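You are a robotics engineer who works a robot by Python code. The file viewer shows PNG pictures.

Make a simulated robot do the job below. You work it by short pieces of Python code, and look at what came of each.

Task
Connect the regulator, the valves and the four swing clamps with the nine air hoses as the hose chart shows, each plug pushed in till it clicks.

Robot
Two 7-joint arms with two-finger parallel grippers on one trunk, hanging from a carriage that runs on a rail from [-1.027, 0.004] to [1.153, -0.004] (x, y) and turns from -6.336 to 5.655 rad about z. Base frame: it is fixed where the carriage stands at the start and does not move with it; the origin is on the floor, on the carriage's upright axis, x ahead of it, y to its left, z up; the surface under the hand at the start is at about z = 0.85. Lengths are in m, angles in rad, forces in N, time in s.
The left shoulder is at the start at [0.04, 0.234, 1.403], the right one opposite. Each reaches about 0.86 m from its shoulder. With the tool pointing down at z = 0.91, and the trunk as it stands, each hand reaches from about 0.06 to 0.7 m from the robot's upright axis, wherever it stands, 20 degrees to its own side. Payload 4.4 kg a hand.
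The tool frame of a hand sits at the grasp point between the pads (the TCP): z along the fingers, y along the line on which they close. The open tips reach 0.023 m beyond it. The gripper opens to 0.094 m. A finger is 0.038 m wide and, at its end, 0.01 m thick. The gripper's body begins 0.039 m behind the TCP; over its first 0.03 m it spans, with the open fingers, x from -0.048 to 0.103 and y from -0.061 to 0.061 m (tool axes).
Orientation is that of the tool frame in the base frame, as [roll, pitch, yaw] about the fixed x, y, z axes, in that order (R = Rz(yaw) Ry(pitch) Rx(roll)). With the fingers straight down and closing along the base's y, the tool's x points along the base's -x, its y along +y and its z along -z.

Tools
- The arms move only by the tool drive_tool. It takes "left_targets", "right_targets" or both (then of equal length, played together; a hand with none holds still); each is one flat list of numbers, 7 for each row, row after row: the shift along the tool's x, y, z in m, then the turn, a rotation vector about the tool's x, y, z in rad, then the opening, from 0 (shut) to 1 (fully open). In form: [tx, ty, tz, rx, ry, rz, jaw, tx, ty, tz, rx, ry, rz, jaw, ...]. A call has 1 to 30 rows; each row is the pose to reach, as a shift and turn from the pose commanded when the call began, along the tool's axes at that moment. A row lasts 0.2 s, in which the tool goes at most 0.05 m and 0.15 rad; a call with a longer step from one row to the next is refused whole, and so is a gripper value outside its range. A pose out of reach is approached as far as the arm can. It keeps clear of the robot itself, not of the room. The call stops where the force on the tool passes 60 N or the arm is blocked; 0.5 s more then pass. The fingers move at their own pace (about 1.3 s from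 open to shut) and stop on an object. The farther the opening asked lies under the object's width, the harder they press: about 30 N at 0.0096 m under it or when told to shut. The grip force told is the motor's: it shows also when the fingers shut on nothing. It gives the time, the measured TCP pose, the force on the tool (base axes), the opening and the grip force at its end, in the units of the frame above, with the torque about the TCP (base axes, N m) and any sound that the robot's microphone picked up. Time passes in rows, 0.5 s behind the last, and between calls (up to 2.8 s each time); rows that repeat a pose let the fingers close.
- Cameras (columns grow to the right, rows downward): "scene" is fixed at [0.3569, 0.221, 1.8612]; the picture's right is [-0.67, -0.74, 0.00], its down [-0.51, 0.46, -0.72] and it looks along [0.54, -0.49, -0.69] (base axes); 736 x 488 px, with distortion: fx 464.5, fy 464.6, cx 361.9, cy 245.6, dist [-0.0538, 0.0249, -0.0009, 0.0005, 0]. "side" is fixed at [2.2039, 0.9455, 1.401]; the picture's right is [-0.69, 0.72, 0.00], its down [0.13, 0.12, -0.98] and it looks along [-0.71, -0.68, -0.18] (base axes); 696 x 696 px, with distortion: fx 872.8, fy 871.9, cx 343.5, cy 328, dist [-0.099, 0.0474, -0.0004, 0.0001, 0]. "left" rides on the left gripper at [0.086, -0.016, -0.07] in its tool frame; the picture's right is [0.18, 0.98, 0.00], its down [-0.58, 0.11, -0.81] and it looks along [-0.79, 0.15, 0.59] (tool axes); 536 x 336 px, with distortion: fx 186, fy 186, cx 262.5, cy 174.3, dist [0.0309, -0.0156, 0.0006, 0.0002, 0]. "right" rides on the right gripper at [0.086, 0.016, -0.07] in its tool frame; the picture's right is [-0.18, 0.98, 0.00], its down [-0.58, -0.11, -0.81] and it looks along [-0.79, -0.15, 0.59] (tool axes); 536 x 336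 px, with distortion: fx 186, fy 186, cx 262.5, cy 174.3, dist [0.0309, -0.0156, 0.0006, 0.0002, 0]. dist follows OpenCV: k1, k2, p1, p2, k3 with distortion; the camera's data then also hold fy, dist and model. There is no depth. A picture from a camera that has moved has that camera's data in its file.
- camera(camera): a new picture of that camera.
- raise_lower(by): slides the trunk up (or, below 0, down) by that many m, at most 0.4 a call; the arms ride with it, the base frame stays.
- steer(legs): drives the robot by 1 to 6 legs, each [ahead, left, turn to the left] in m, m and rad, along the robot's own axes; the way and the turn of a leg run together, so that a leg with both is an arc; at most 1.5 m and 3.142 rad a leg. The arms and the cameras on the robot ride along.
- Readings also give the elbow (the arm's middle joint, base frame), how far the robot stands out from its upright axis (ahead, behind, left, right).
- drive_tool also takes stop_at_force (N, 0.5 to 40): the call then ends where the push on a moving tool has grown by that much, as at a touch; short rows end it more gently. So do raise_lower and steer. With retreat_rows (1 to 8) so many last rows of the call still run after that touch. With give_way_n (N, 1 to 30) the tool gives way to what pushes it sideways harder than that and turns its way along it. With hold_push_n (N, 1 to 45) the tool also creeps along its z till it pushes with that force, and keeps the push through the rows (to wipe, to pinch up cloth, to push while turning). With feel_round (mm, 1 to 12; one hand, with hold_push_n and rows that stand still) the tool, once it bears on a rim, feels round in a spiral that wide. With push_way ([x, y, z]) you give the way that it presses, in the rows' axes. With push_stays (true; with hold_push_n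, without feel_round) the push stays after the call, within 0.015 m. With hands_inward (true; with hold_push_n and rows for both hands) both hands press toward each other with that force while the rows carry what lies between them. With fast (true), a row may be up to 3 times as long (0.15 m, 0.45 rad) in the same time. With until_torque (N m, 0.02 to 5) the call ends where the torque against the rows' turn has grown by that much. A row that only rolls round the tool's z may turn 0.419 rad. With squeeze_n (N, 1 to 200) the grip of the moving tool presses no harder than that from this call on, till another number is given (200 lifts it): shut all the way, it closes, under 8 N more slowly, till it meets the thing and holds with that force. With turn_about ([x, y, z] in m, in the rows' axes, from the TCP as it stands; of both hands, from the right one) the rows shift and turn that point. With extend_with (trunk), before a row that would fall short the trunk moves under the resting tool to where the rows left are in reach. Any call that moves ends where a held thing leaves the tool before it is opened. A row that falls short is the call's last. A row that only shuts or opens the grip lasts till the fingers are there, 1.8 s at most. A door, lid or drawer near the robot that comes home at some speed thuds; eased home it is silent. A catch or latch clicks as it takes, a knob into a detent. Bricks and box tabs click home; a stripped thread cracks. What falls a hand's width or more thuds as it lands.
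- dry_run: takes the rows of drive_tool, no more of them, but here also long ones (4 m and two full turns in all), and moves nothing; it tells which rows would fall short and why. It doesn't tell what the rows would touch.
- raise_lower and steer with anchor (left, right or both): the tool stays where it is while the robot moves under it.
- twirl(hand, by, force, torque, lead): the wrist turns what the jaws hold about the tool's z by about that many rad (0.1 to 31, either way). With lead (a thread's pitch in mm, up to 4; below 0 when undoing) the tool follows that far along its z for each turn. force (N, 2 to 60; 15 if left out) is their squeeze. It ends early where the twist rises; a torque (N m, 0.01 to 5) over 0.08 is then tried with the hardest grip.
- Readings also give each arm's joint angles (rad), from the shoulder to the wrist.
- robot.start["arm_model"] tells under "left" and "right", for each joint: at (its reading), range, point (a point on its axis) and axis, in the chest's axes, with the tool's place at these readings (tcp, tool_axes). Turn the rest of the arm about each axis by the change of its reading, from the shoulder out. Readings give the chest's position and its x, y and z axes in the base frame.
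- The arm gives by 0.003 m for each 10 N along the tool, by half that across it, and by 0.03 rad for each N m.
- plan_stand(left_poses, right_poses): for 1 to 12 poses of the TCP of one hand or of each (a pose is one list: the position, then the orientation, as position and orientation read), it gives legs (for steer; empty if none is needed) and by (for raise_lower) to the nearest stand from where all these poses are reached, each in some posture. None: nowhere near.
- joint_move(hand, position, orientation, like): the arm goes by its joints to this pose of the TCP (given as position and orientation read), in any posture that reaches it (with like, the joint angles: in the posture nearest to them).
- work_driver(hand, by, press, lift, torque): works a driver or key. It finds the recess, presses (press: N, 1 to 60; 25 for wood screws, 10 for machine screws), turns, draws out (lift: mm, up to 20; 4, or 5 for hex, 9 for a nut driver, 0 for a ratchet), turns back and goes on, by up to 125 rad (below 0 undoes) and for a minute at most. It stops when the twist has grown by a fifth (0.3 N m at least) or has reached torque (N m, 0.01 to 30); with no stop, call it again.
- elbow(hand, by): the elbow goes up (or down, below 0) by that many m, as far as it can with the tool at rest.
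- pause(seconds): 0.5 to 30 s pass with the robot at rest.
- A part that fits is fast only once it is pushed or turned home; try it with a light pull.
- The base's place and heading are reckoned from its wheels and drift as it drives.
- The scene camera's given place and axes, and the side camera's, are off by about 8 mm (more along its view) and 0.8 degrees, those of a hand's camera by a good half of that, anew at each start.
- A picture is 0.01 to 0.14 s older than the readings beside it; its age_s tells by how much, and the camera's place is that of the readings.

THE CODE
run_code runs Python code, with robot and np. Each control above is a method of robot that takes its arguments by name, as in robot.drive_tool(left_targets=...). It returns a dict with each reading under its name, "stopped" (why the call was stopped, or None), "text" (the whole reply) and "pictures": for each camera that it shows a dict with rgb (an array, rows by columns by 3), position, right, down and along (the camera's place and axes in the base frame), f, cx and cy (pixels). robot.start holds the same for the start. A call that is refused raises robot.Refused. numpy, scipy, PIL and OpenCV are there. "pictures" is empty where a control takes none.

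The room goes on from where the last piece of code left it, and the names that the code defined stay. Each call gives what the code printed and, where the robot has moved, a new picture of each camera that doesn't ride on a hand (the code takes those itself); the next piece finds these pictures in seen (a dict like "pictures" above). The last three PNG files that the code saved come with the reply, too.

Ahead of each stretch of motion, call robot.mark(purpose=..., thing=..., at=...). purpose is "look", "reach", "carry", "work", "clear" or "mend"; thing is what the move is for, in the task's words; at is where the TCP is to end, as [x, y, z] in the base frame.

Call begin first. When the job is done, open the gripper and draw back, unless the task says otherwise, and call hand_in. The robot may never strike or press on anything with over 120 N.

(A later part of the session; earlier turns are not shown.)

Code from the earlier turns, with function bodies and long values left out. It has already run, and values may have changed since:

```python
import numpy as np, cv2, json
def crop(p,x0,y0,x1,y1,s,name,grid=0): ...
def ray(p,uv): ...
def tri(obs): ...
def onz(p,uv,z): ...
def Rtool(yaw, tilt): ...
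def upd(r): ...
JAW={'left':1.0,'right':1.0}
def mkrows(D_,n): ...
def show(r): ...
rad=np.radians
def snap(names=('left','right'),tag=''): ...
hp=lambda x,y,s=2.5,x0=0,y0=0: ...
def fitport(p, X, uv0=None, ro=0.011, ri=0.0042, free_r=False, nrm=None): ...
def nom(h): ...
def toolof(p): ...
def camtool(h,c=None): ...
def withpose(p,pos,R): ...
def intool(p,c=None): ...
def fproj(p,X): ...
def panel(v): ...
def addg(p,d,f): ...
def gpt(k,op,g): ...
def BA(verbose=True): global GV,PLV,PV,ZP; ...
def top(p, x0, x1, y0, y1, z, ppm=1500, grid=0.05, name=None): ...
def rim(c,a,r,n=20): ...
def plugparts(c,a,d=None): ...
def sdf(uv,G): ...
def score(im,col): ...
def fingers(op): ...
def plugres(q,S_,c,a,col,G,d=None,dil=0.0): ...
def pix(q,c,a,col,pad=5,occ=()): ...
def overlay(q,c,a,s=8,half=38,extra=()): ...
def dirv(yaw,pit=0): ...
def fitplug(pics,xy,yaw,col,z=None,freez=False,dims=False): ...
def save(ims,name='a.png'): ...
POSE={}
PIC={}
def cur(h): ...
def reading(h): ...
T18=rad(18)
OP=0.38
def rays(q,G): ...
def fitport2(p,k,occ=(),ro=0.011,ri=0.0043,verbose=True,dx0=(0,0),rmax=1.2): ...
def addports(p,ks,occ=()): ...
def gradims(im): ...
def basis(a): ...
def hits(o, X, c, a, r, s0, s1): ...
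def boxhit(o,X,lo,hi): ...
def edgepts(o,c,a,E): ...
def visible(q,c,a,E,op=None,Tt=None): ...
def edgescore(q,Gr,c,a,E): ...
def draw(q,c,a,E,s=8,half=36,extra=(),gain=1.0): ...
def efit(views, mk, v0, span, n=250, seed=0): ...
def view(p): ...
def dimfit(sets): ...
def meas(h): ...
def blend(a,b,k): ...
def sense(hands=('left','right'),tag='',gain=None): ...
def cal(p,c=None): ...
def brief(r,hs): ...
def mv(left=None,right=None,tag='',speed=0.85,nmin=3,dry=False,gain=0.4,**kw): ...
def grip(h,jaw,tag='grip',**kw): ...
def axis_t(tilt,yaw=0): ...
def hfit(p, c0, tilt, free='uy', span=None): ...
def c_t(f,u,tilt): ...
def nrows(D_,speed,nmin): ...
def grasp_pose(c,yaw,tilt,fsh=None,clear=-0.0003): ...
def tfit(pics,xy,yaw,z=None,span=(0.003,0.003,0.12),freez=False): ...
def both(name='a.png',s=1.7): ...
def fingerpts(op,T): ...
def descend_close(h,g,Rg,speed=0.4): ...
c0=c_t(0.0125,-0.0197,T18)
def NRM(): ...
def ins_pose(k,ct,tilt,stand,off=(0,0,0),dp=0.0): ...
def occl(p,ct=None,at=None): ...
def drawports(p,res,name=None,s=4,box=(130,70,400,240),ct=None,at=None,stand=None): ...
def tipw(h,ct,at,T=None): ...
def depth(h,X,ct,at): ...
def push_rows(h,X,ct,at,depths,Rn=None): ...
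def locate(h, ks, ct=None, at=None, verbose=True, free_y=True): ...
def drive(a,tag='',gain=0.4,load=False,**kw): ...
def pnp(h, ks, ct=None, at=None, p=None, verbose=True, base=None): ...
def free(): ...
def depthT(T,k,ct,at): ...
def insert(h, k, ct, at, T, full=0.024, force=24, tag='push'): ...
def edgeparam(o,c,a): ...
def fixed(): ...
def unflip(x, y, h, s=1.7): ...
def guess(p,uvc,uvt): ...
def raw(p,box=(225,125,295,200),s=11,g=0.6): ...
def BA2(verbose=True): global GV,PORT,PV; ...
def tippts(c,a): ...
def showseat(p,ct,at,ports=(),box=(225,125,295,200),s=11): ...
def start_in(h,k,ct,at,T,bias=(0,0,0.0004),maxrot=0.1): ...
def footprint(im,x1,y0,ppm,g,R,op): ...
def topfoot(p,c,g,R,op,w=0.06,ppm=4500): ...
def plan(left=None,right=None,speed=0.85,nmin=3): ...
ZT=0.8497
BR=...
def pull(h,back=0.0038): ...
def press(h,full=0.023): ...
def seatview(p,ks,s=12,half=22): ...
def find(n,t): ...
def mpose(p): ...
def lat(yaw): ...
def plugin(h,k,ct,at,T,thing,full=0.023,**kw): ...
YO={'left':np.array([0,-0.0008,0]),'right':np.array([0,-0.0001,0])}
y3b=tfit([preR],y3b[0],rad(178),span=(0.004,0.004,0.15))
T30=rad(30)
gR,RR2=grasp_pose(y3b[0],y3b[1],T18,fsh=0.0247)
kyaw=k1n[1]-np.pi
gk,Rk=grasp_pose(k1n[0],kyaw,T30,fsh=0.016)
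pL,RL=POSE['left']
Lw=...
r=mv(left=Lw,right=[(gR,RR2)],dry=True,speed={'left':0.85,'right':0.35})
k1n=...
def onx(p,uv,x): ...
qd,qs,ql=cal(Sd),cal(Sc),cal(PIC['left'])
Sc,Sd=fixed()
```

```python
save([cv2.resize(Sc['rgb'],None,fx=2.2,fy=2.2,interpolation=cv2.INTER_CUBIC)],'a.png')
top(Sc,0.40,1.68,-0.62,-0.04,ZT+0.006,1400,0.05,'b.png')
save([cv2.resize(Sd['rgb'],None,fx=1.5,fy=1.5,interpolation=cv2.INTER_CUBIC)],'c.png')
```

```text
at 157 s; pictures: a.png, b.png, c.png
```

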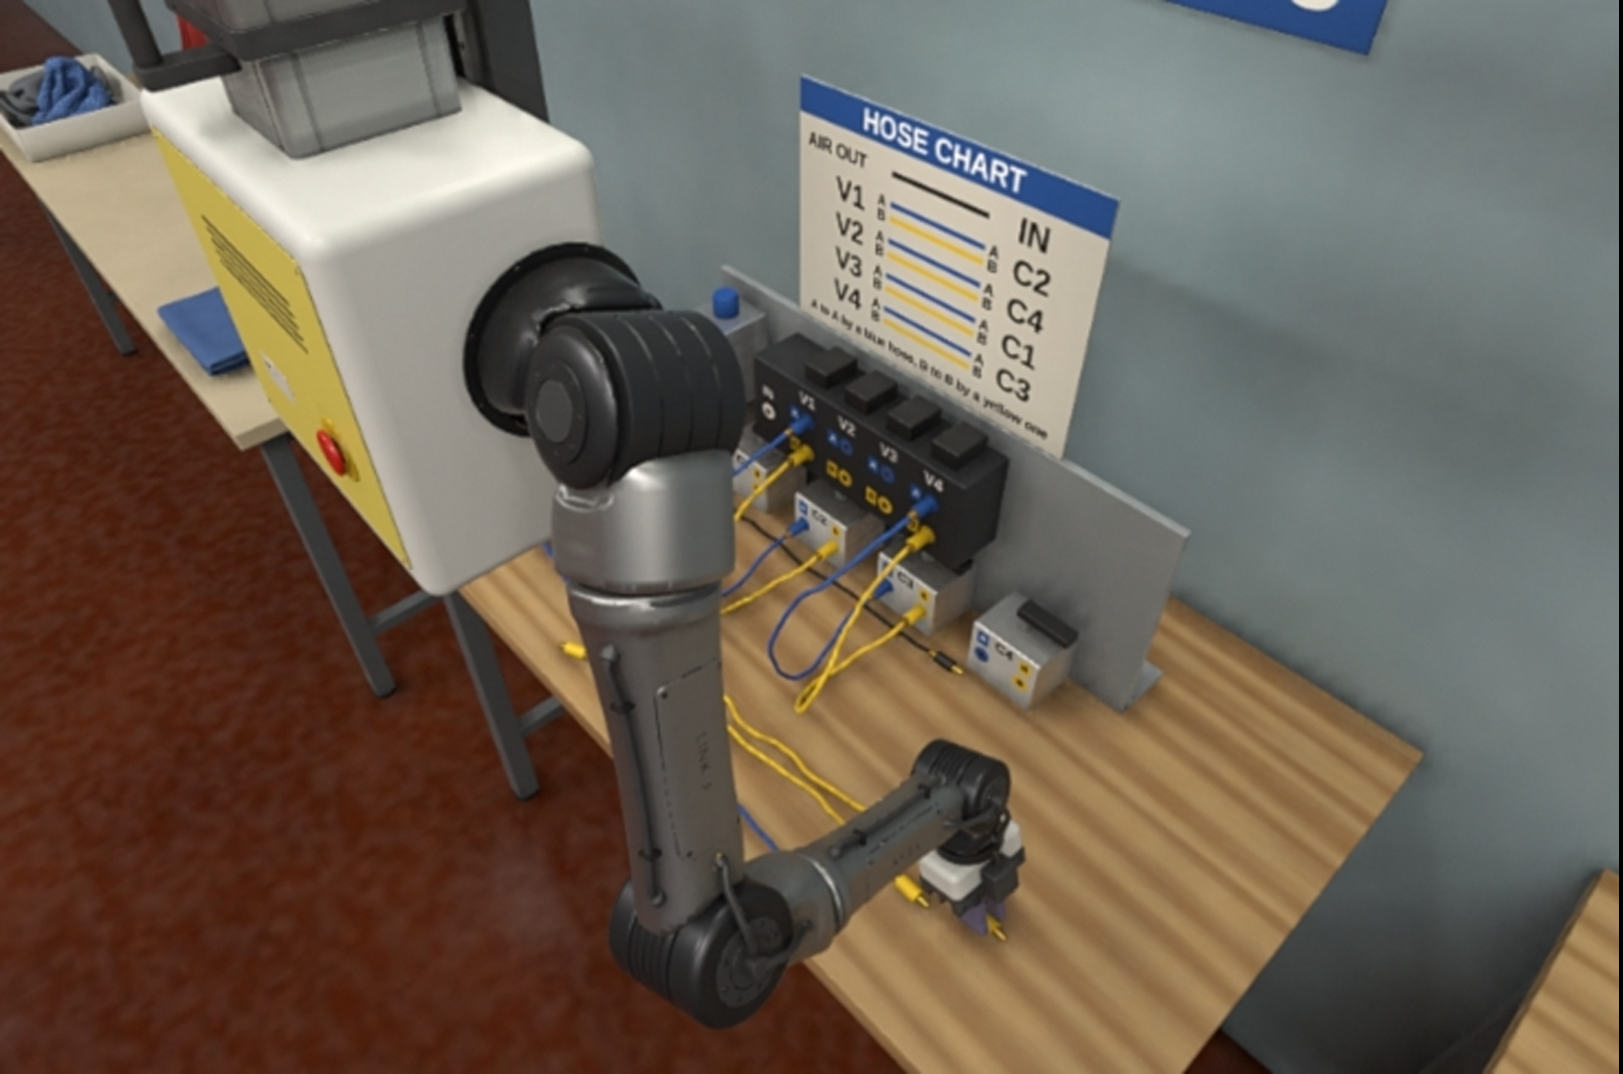

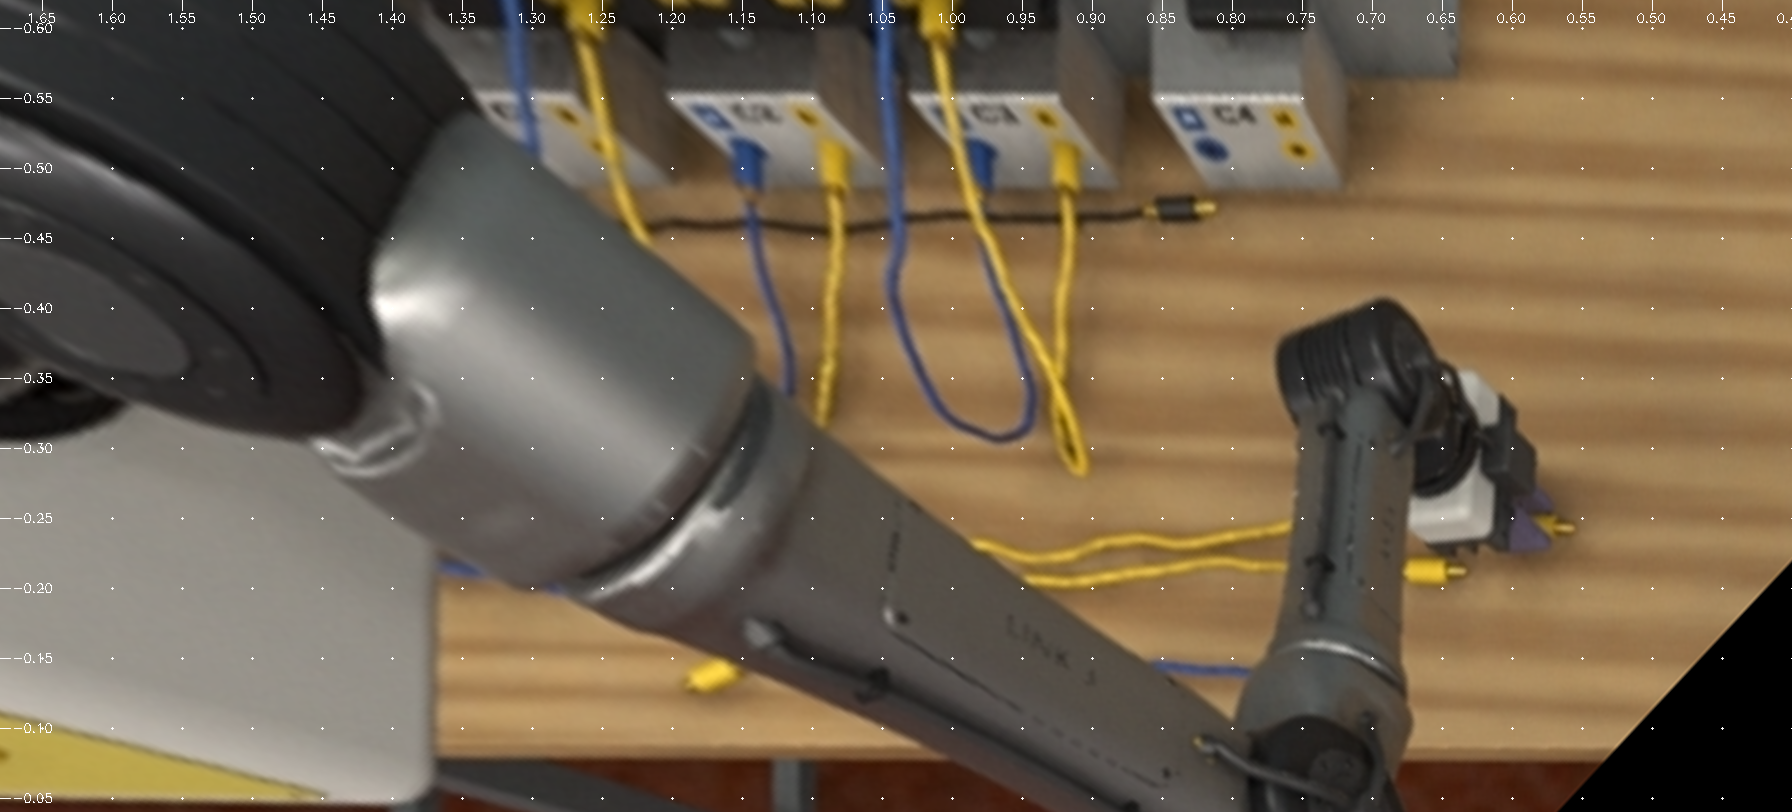

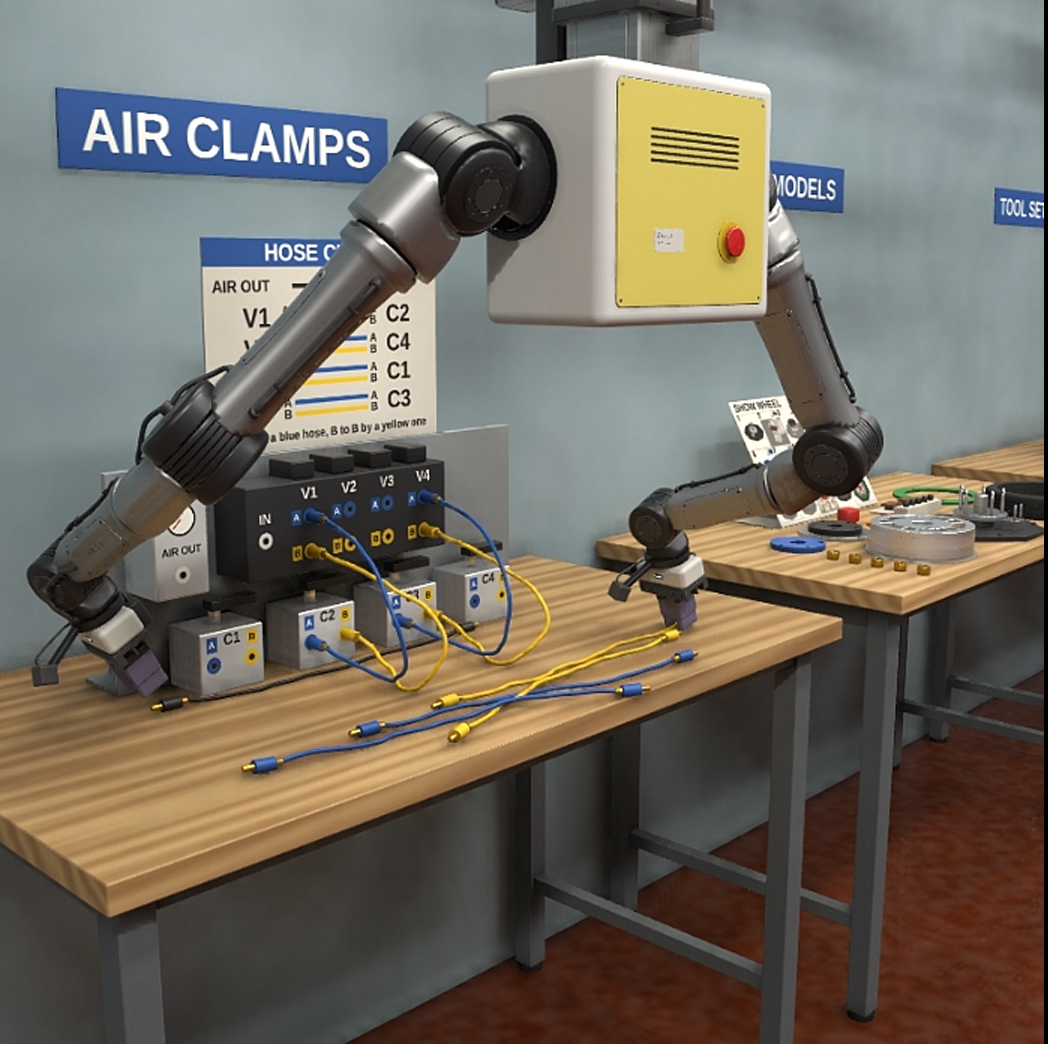

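```python
top(Sd,0.50,1.50,-0.52,-0.04,ZT+0.005,1700,0.05,'a.png')
save([cv2.resize(Sd['rgb'][380:540,80:500],None,fx=4.2,fy=4.2,interpolation=cv2.INTER_CUBIC)],'b.png')
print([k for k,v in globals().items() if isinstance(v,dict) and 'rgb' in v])
```

```text
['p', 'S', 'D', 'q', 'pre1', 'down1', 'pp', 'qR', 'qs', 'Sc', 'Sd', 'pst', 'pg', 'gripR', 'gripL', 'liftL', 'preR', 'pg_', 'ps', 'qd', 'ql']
at 157 s; pictures: a.png, b.png
```

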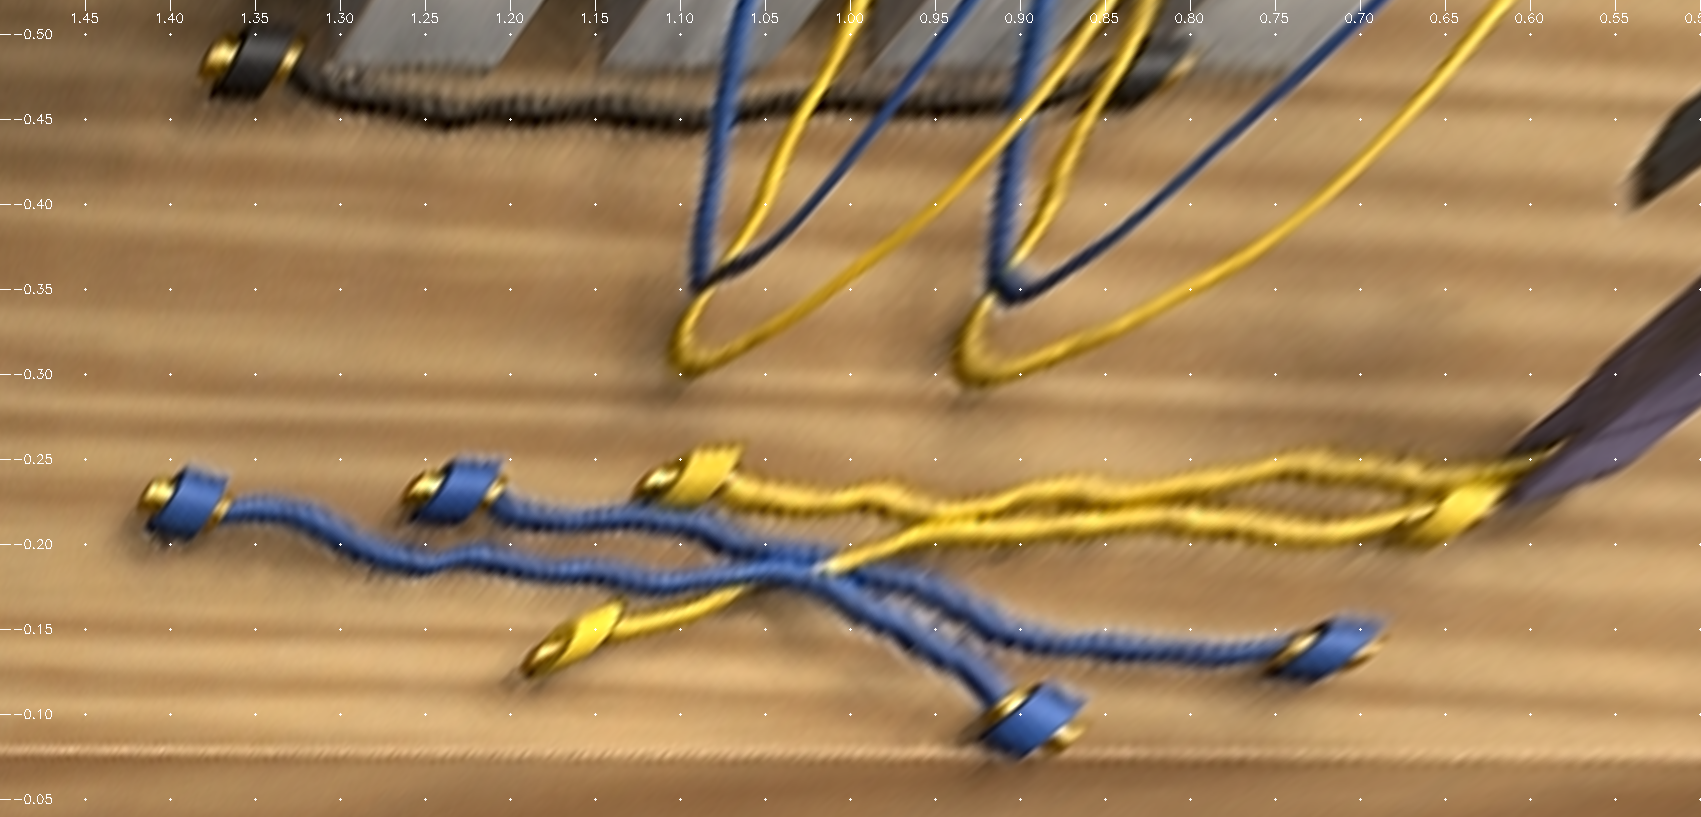

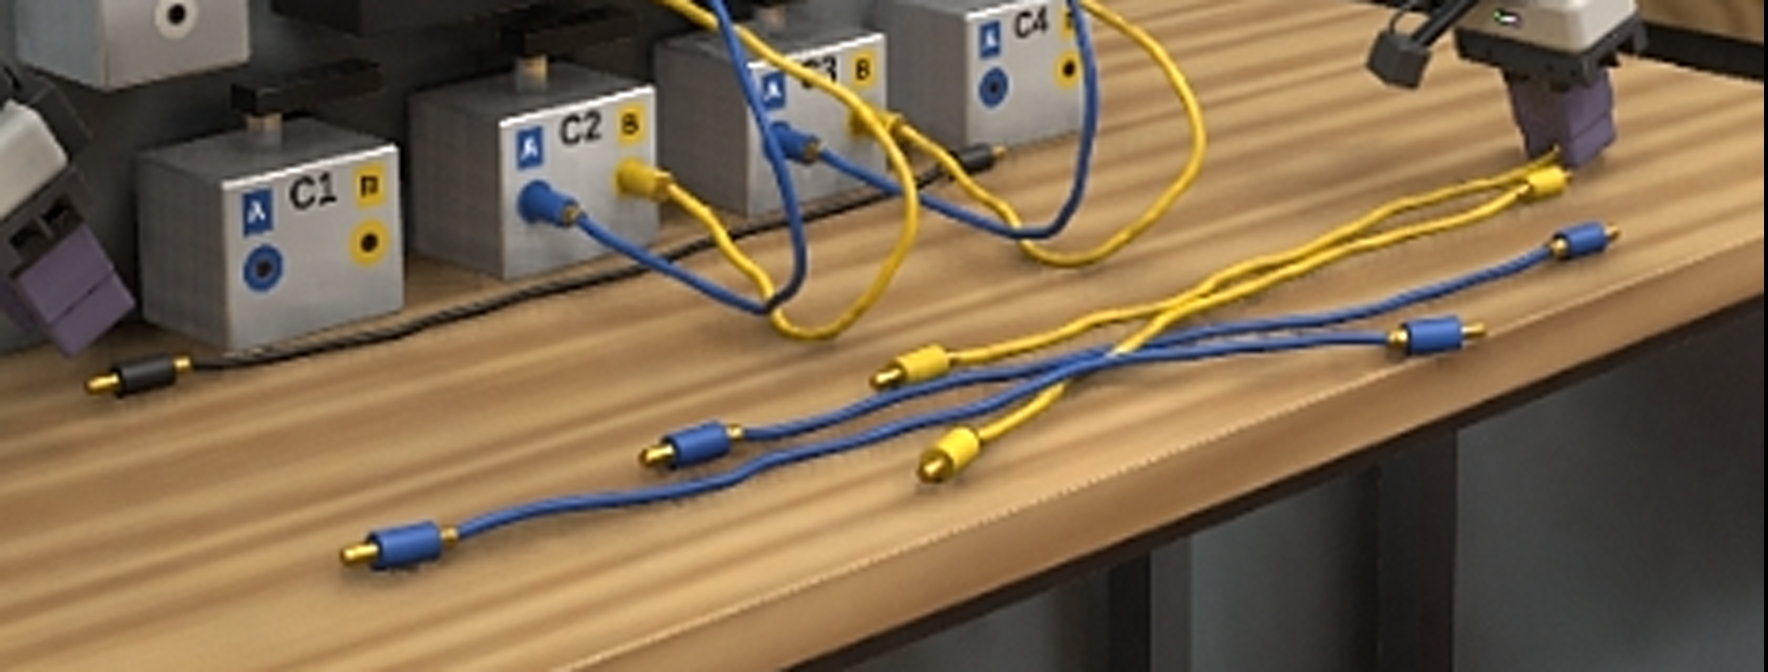

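```python
print(k1n, np.degrees(kyaw))
cK,yK,ims=tfit([PIC['left']],k1n[0][:2],k1n[1],span=(0.006,0.003,0.12))
gk,Rk=grasp_pose(k1n[0],k1n[1]-np.pi,T30,fsh=0.016,clear=0.0005)
print(gk)
save([topfoot(PIC['left'],k1n[0],gk,Rk,0.036,w=0.07,ppm=4500)]+list(ims),'a.png')
mv(left=[(gk,Rk)],dry=True)
```

```text
(array([ 1.3597, -0.4776,  0.8577]), np.float64(-0.08027224343899952), [array([[[171, 149, 118],
        [171, 149, 118],
        [171, 149, 118],
        ...,
        [152, 132, 103],
        [152, 132, 103],
        [152, 132, 103]],

       [[171, 149, 118],
        [171, 149, 118],
        [171, 149, 118],
        ...,
        [152, 132, 103],
        [152, 132, 103],
        [152, 132, 103]],

       [[171, 149, 118],
        [171, 149, 118],
        [171, 149, 118],
        ...,
        [152, 132, 103],
        [152, 132, 103],
        [152, 132, 103]],

       ...,

       [[ 70,  57,  54],
        [ 69,  57,  54],
        [ 70,  58,  54],
        ...,
        [ 81,  70,  76],
        [ 81,  70,  76],
        [ 81,  70,  76]],

       [[ 70,  57,  54],
        [ 69,  57,  54],
        [ 70,  58,  54],
        ...,
        [ 81,  70,  76],
        [ 81,  70,  76],
        [ 81,  70,  76]],

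       [[ 70,  57,  54],
        [ 69,  57,  54],
        [ 70,  58,  54],
        ...,
        [ 81,  70,  76],
        [ 81,  70,  76],
        [ 81,  70,  76]]], shape=(576, 576, 3), dtype=uint8)]) -184.7873730688389
plug [ 1.3597 -0.4776  0.8577] yaw -4.6 score 0.643
[ 1.3627 -0.4778  0.8796]
3 rows: every row is in reach
at 157 s; pictures: scene, side, a.png
```

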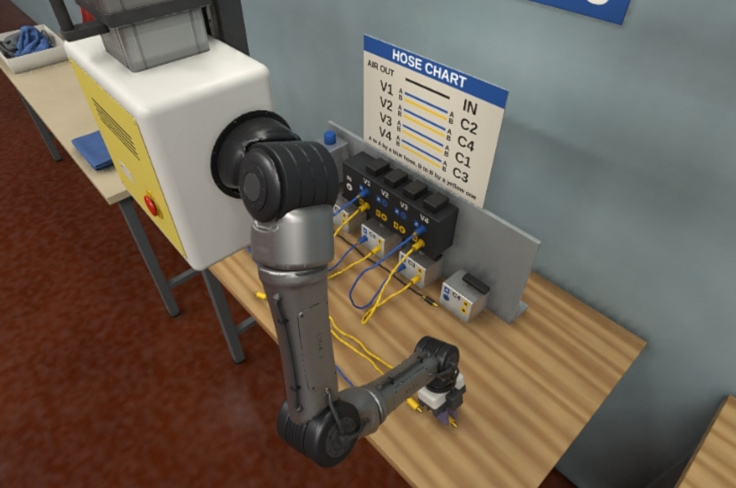

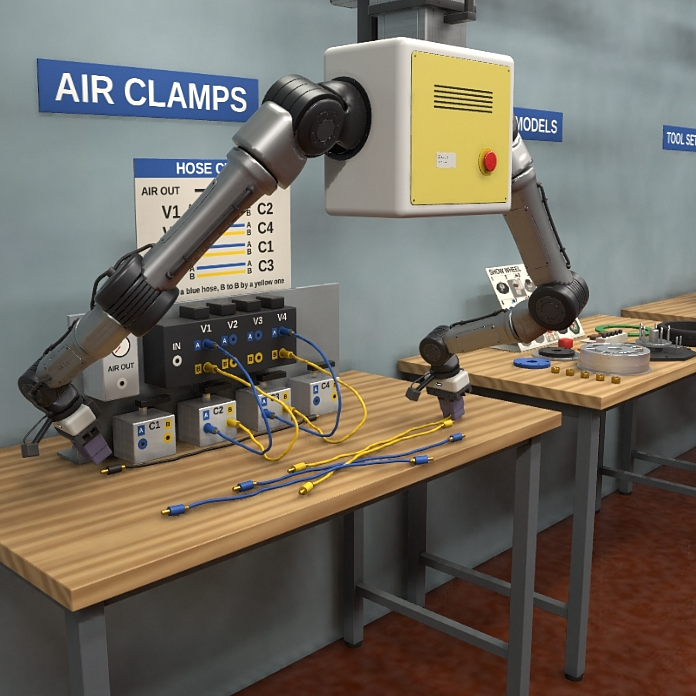

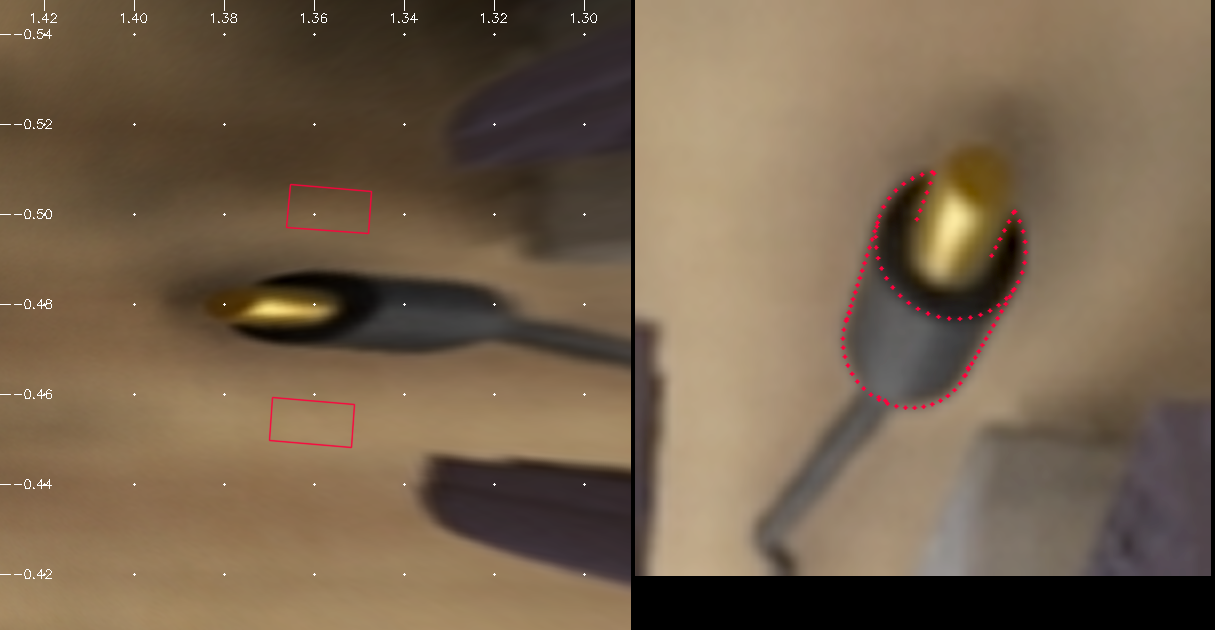

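```python
robot.mark(purpose="reach",thing="black air hose plug",at=list(map(float,gk)))
a=plan(left=[(gk,Rk,JAW['left'])],speed=0.4);v=a['left_targets'];v+=v[-7:-1]+[0.0]
r=drive(a,'grip',stop_at_force=15)
both()
```

```text
t=160.3 stopped=None
 left: F=[-0.6, 0.6, 0.4] T=[-0.03, 0.01, 0.0] open=0.0148 g=29.2 q=[0.47, 0.53, -0.7, 0.73, 1.44, -1.12, -1.93]
  left at [ 1.363  -0.4792  0.8809] off cmd mm [ 0.3 -1.4  1.3] mrad [ 4.4 -1.8 -0.8]
at 160 s; pictures: scene, side, a.png
```

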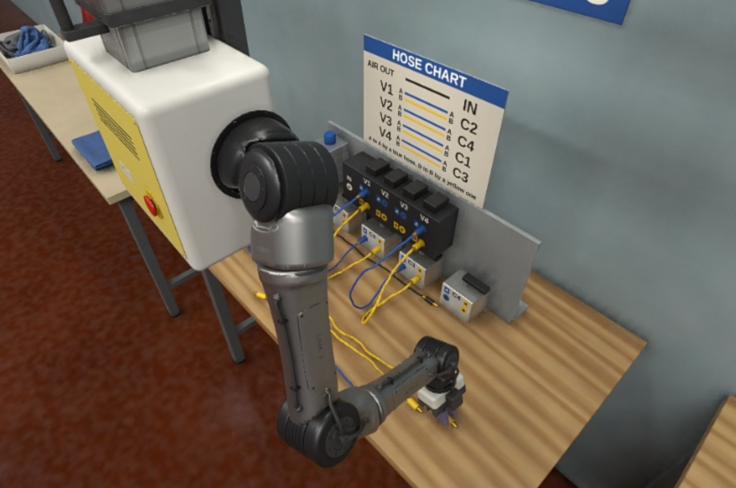

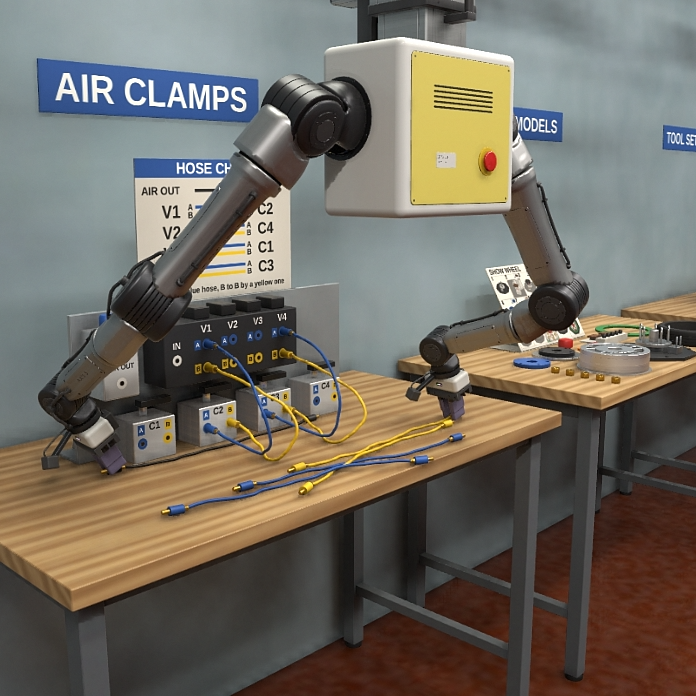

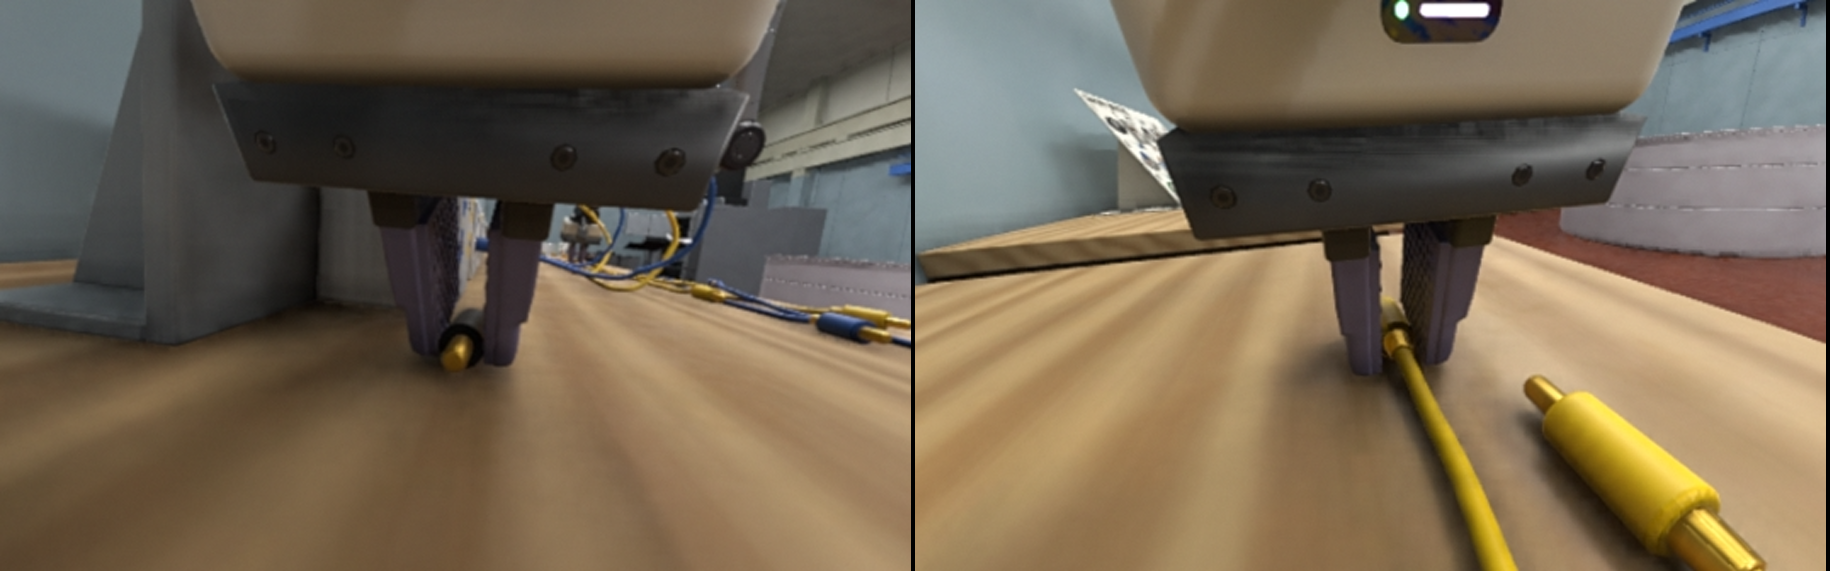

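```python
Sc,Sd=fixed()
print(onz(cal(Sc),(646,343),ZT))
top(Sd,1.25,1.75,-0.80,-0.04,ZT,1300,0.05,'a.png')
top(PIC['left'],1.0,1.45,-0.85,-0.40,ZT,1500,0.05,'b.png')
```

```text
(p, uv, z)
[ 0.3601 -0.7807  0.8497]
at 160 s; pictures: a.png, b.png
```

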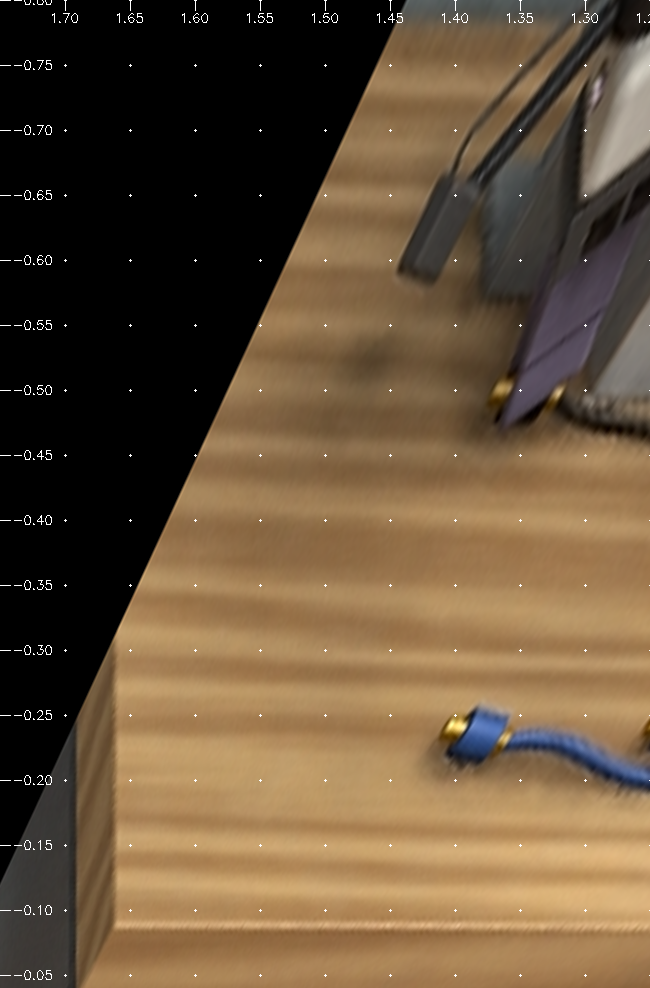

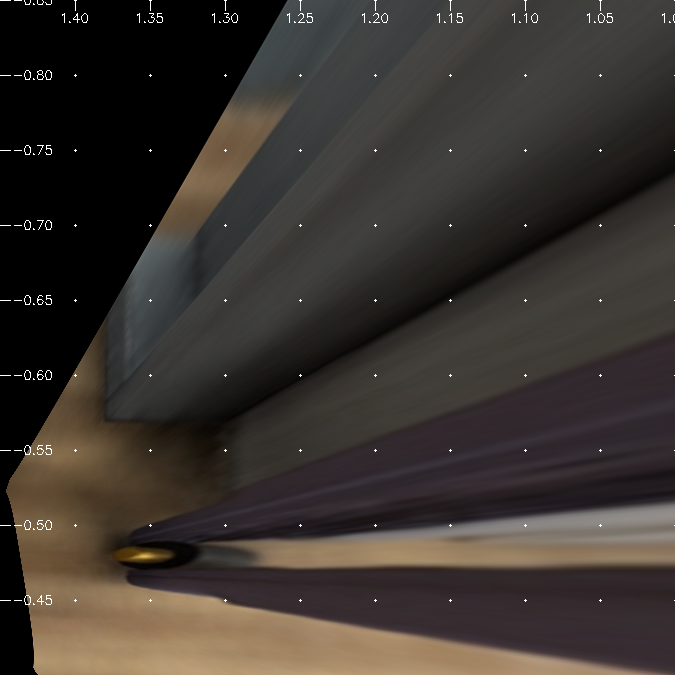

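```python
WL=[((1.45,-0.470,0.90),Rtool(rad(177),rad(28))),
    ((1.56,-0.458,0.95),Rtool(rad(180),rad(18))),
    ((1.635,-0.44,1.06),Rtool(rad(182),rad(5))),
    ((1.64,-0.44,1.22),Rtool(rad(190),rad(-8))),
    ((1.60,-0.47,1.36),Rtool(rad(205),rad(-15)))]
pR,RR_=POSE['right']
WR=[(pR+np.array([-0.012,0,0.008]),RR_),(pR+np.array([-0.067,0.0,0.014]),RR_)]
mv(left=WL,right=WR,speed={'left':0.8,'right':0.25},dry=True)
```

```text
22 rows: every row is in reach
at 160 s; pictures: scene, side
```

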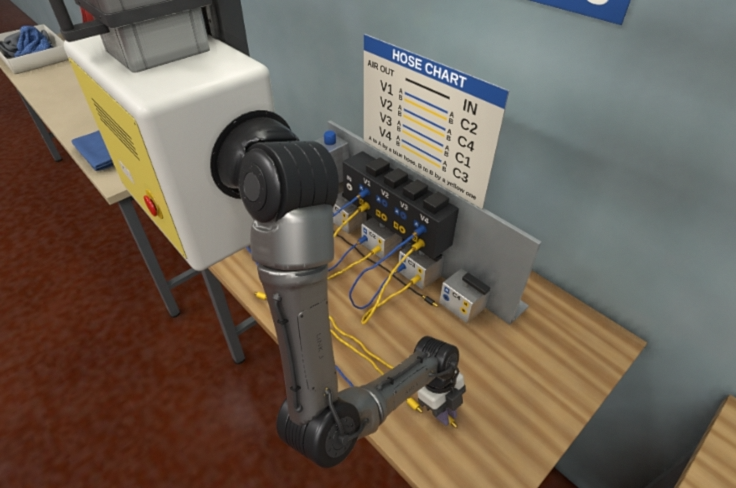

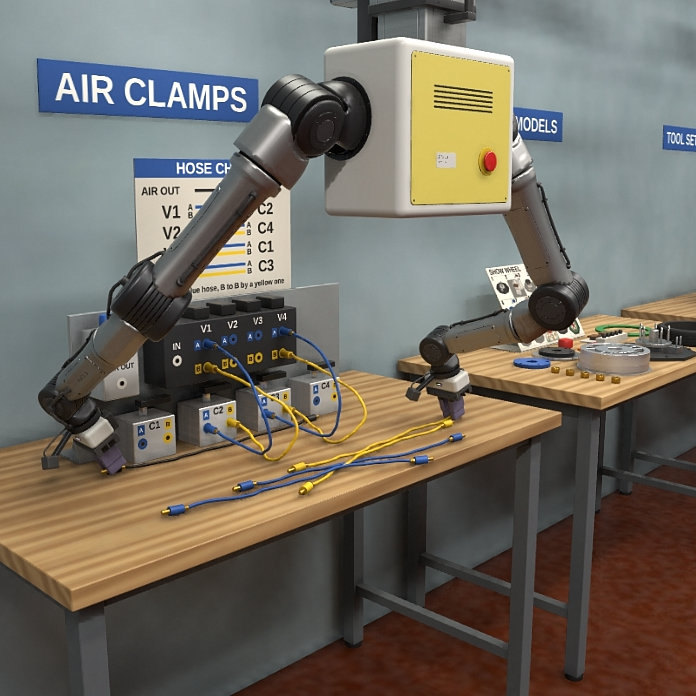

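```python
WL=[((1.45,-0.470,0.90),Rtool(rad(177),rad(28))),
    ((1.56,-0.458,0.95),Rtool(rad(180),rad(18))),
    ((1.635,-0.44,1.06),Rtool(rad(182),rad(5))),
    ((1.645,-0.445,1.24),Rtool(rad(195),rad(-8))),
    ((1.575,-0.51,1.395),Rtool(rad(228),rad(-15)))]
r=mv(left=WL,right=WR,speed={'left':0.8,'right':0.25},dry=True)
if 'every row is in reach' in r['text']:
    robot.mark(purpose="carry",thing="black air hose, out from under the clamp ports",at=[1.575,-0.51,1.395])
    r=mv(left=WL,right=WR,speed={'left':0.8,'right':0.25},tag='pullk',gain=0.7)
    both()
    Sc,Sd=fixed();top(Sd,0.50,1.68,-0.62,-0.04,ZT+0.005,1500,0.05,'b.png')
```

```text
24 rows: every row is in reach
t=165.6 stopped=None
 left: F=[0.2, 0.1, 0.2] T=[0.02, 0.0, 0.04] open=0.0147 g=29.3 q=[1.4, 1.19, -1.18, 1.42, 1.33, -2.0, -0.56]
 right: F=[-0.2, -0.5, -0.5] T=[0.02, 0.02, 0.04] open=0.0146 g=30.0 q=[-0.36, 0.5, 0.03, 1.56, 0.17, -1.24, 1.69]
  left at [ 1.5749 -0.5084  1.3956] off cmd mm [-0.1  1.6  0.6] mrad [-7.6 -2.   0.8]
  right at [ 0.5279 -0.2422  0.8916] off cmd mm [ 0.2  1.6 -0.5] mrad [1.2 0.5 0.2]
at 167 s; pictures: scene, side, a.png, b.png
```

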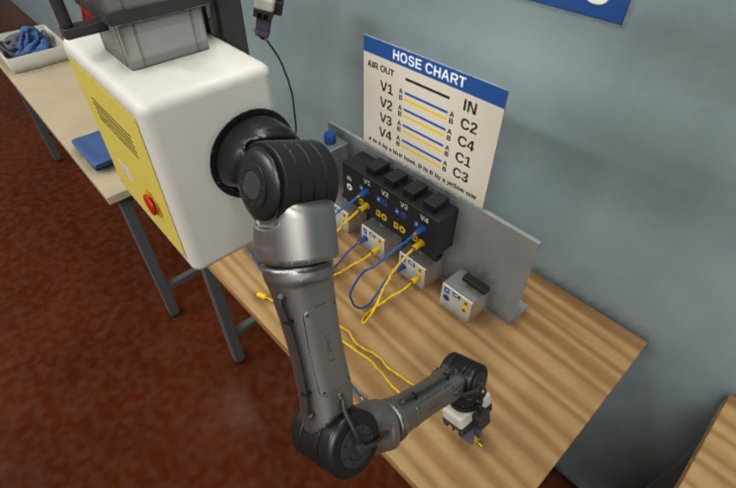

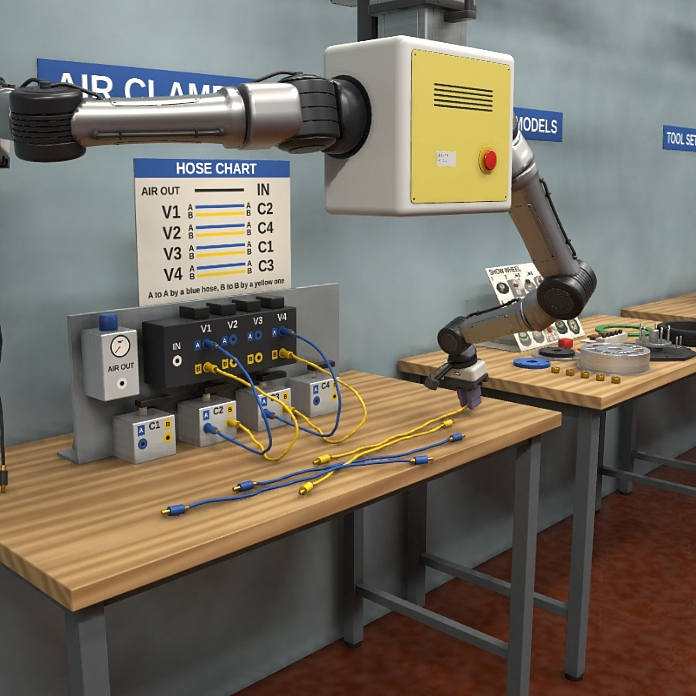

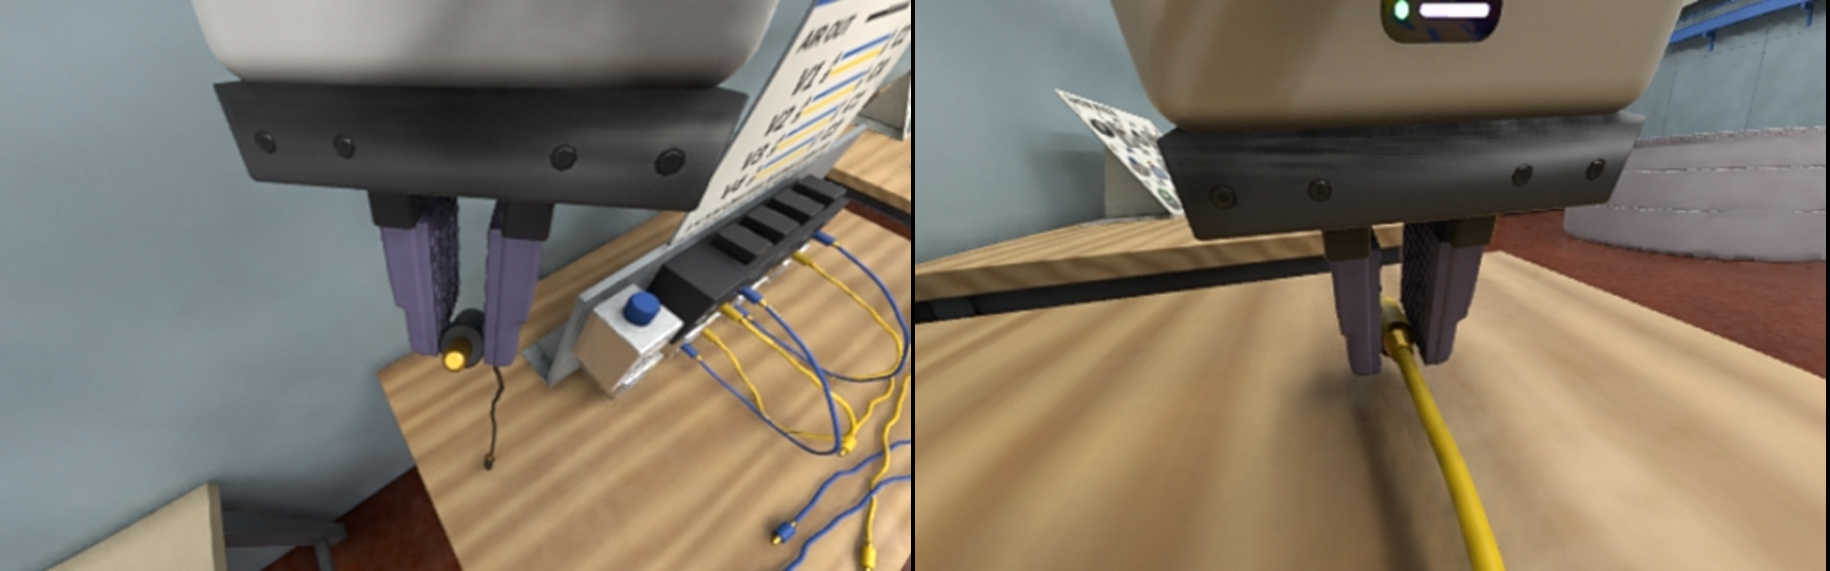

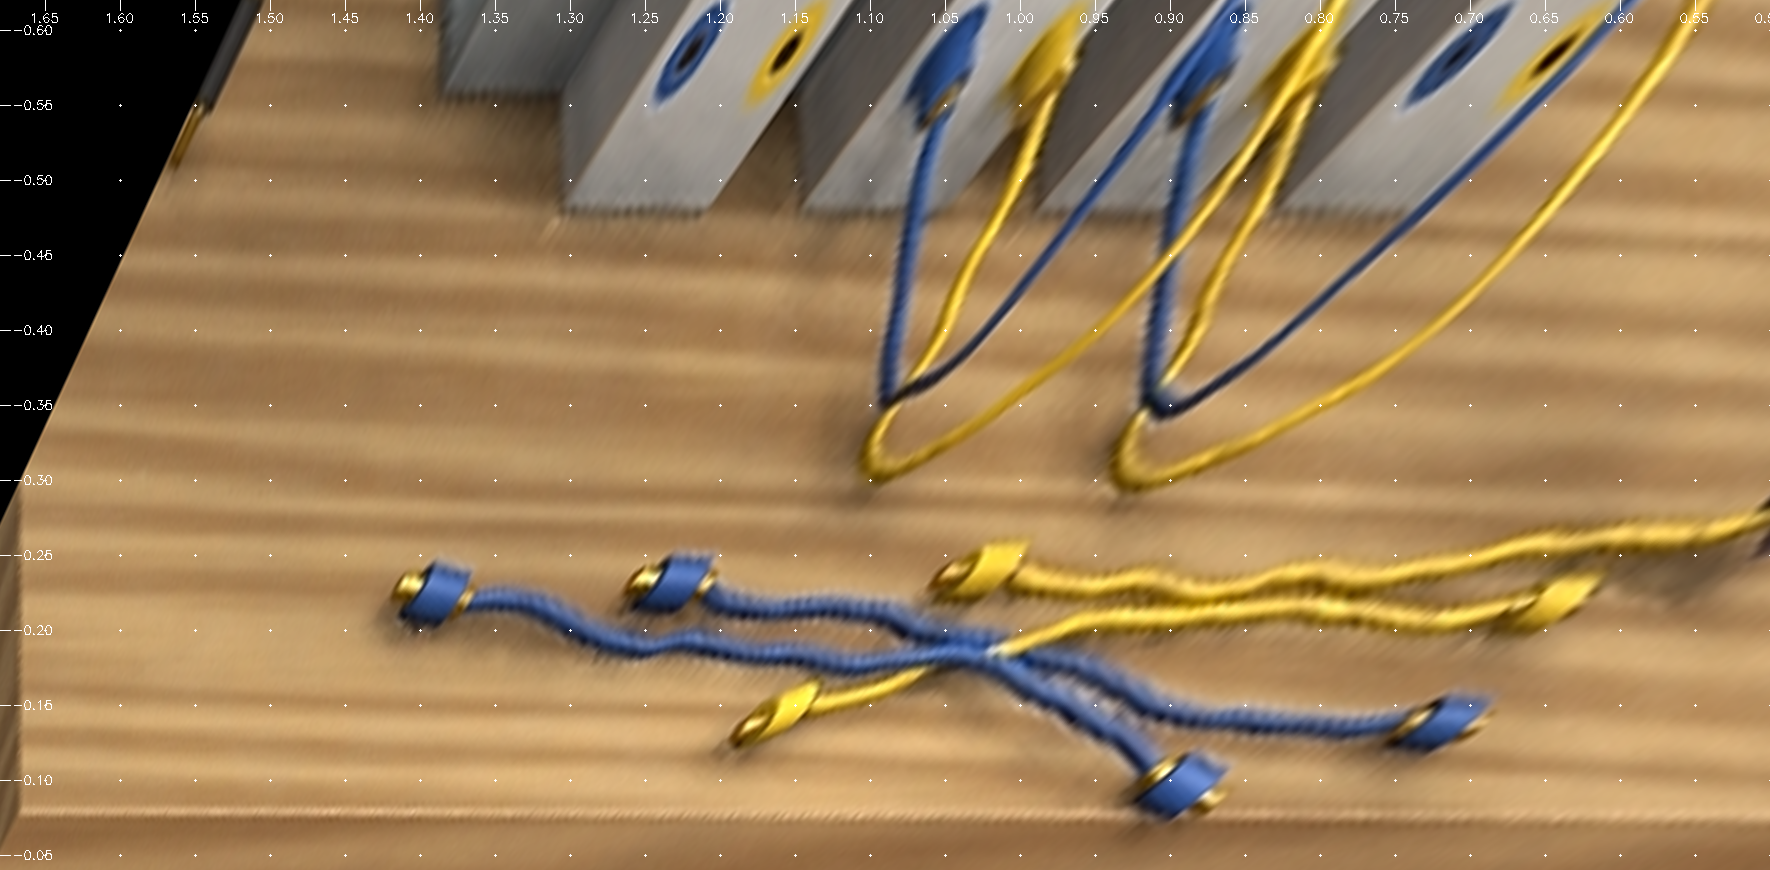

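```python
WL=[((1.58,-0.42,1.33),Rtool(rad(231),rad(-12))),
    ((1.595,-0.275,1.15),Rtool(rad(234),rad(2))),
    ((1.603,-0.17,0.97),Rtool(rad(235),rad(22))),
    ((1.605,-0.145,0.8815),Rtool(rad(235),rad(30)))]
r=mv(left=WL,speed=0.8,dry=True)
if 'every row is in reach' in r['text']:
    robot.mark(purpose="carry",thing="black air hose, laid aside till the clamp hoses are in",at=[1.605,-0.145,0.8815])
    r=mv(left=WL,speed=0.8,tag='layk',gain=0.7)
    both()
    Sc,Sd=fixed();top(Sd,0.80,1.68,-0.72,-0.04,ZT+0.005,1500,0.05,'b.png')
```

```text
21 rows: left hand would fall short: row 16, 17, 18, 19, 20, 21 (row 16: joint 2, 3 at its end (1 is at the shoulder); short by 0.005 m and 0.0 rad; another posture of the arm reaches the last pose; with extend_with the robot looks for a place from which the rows are in reach)
at 167 s; pictures: scene, side
```

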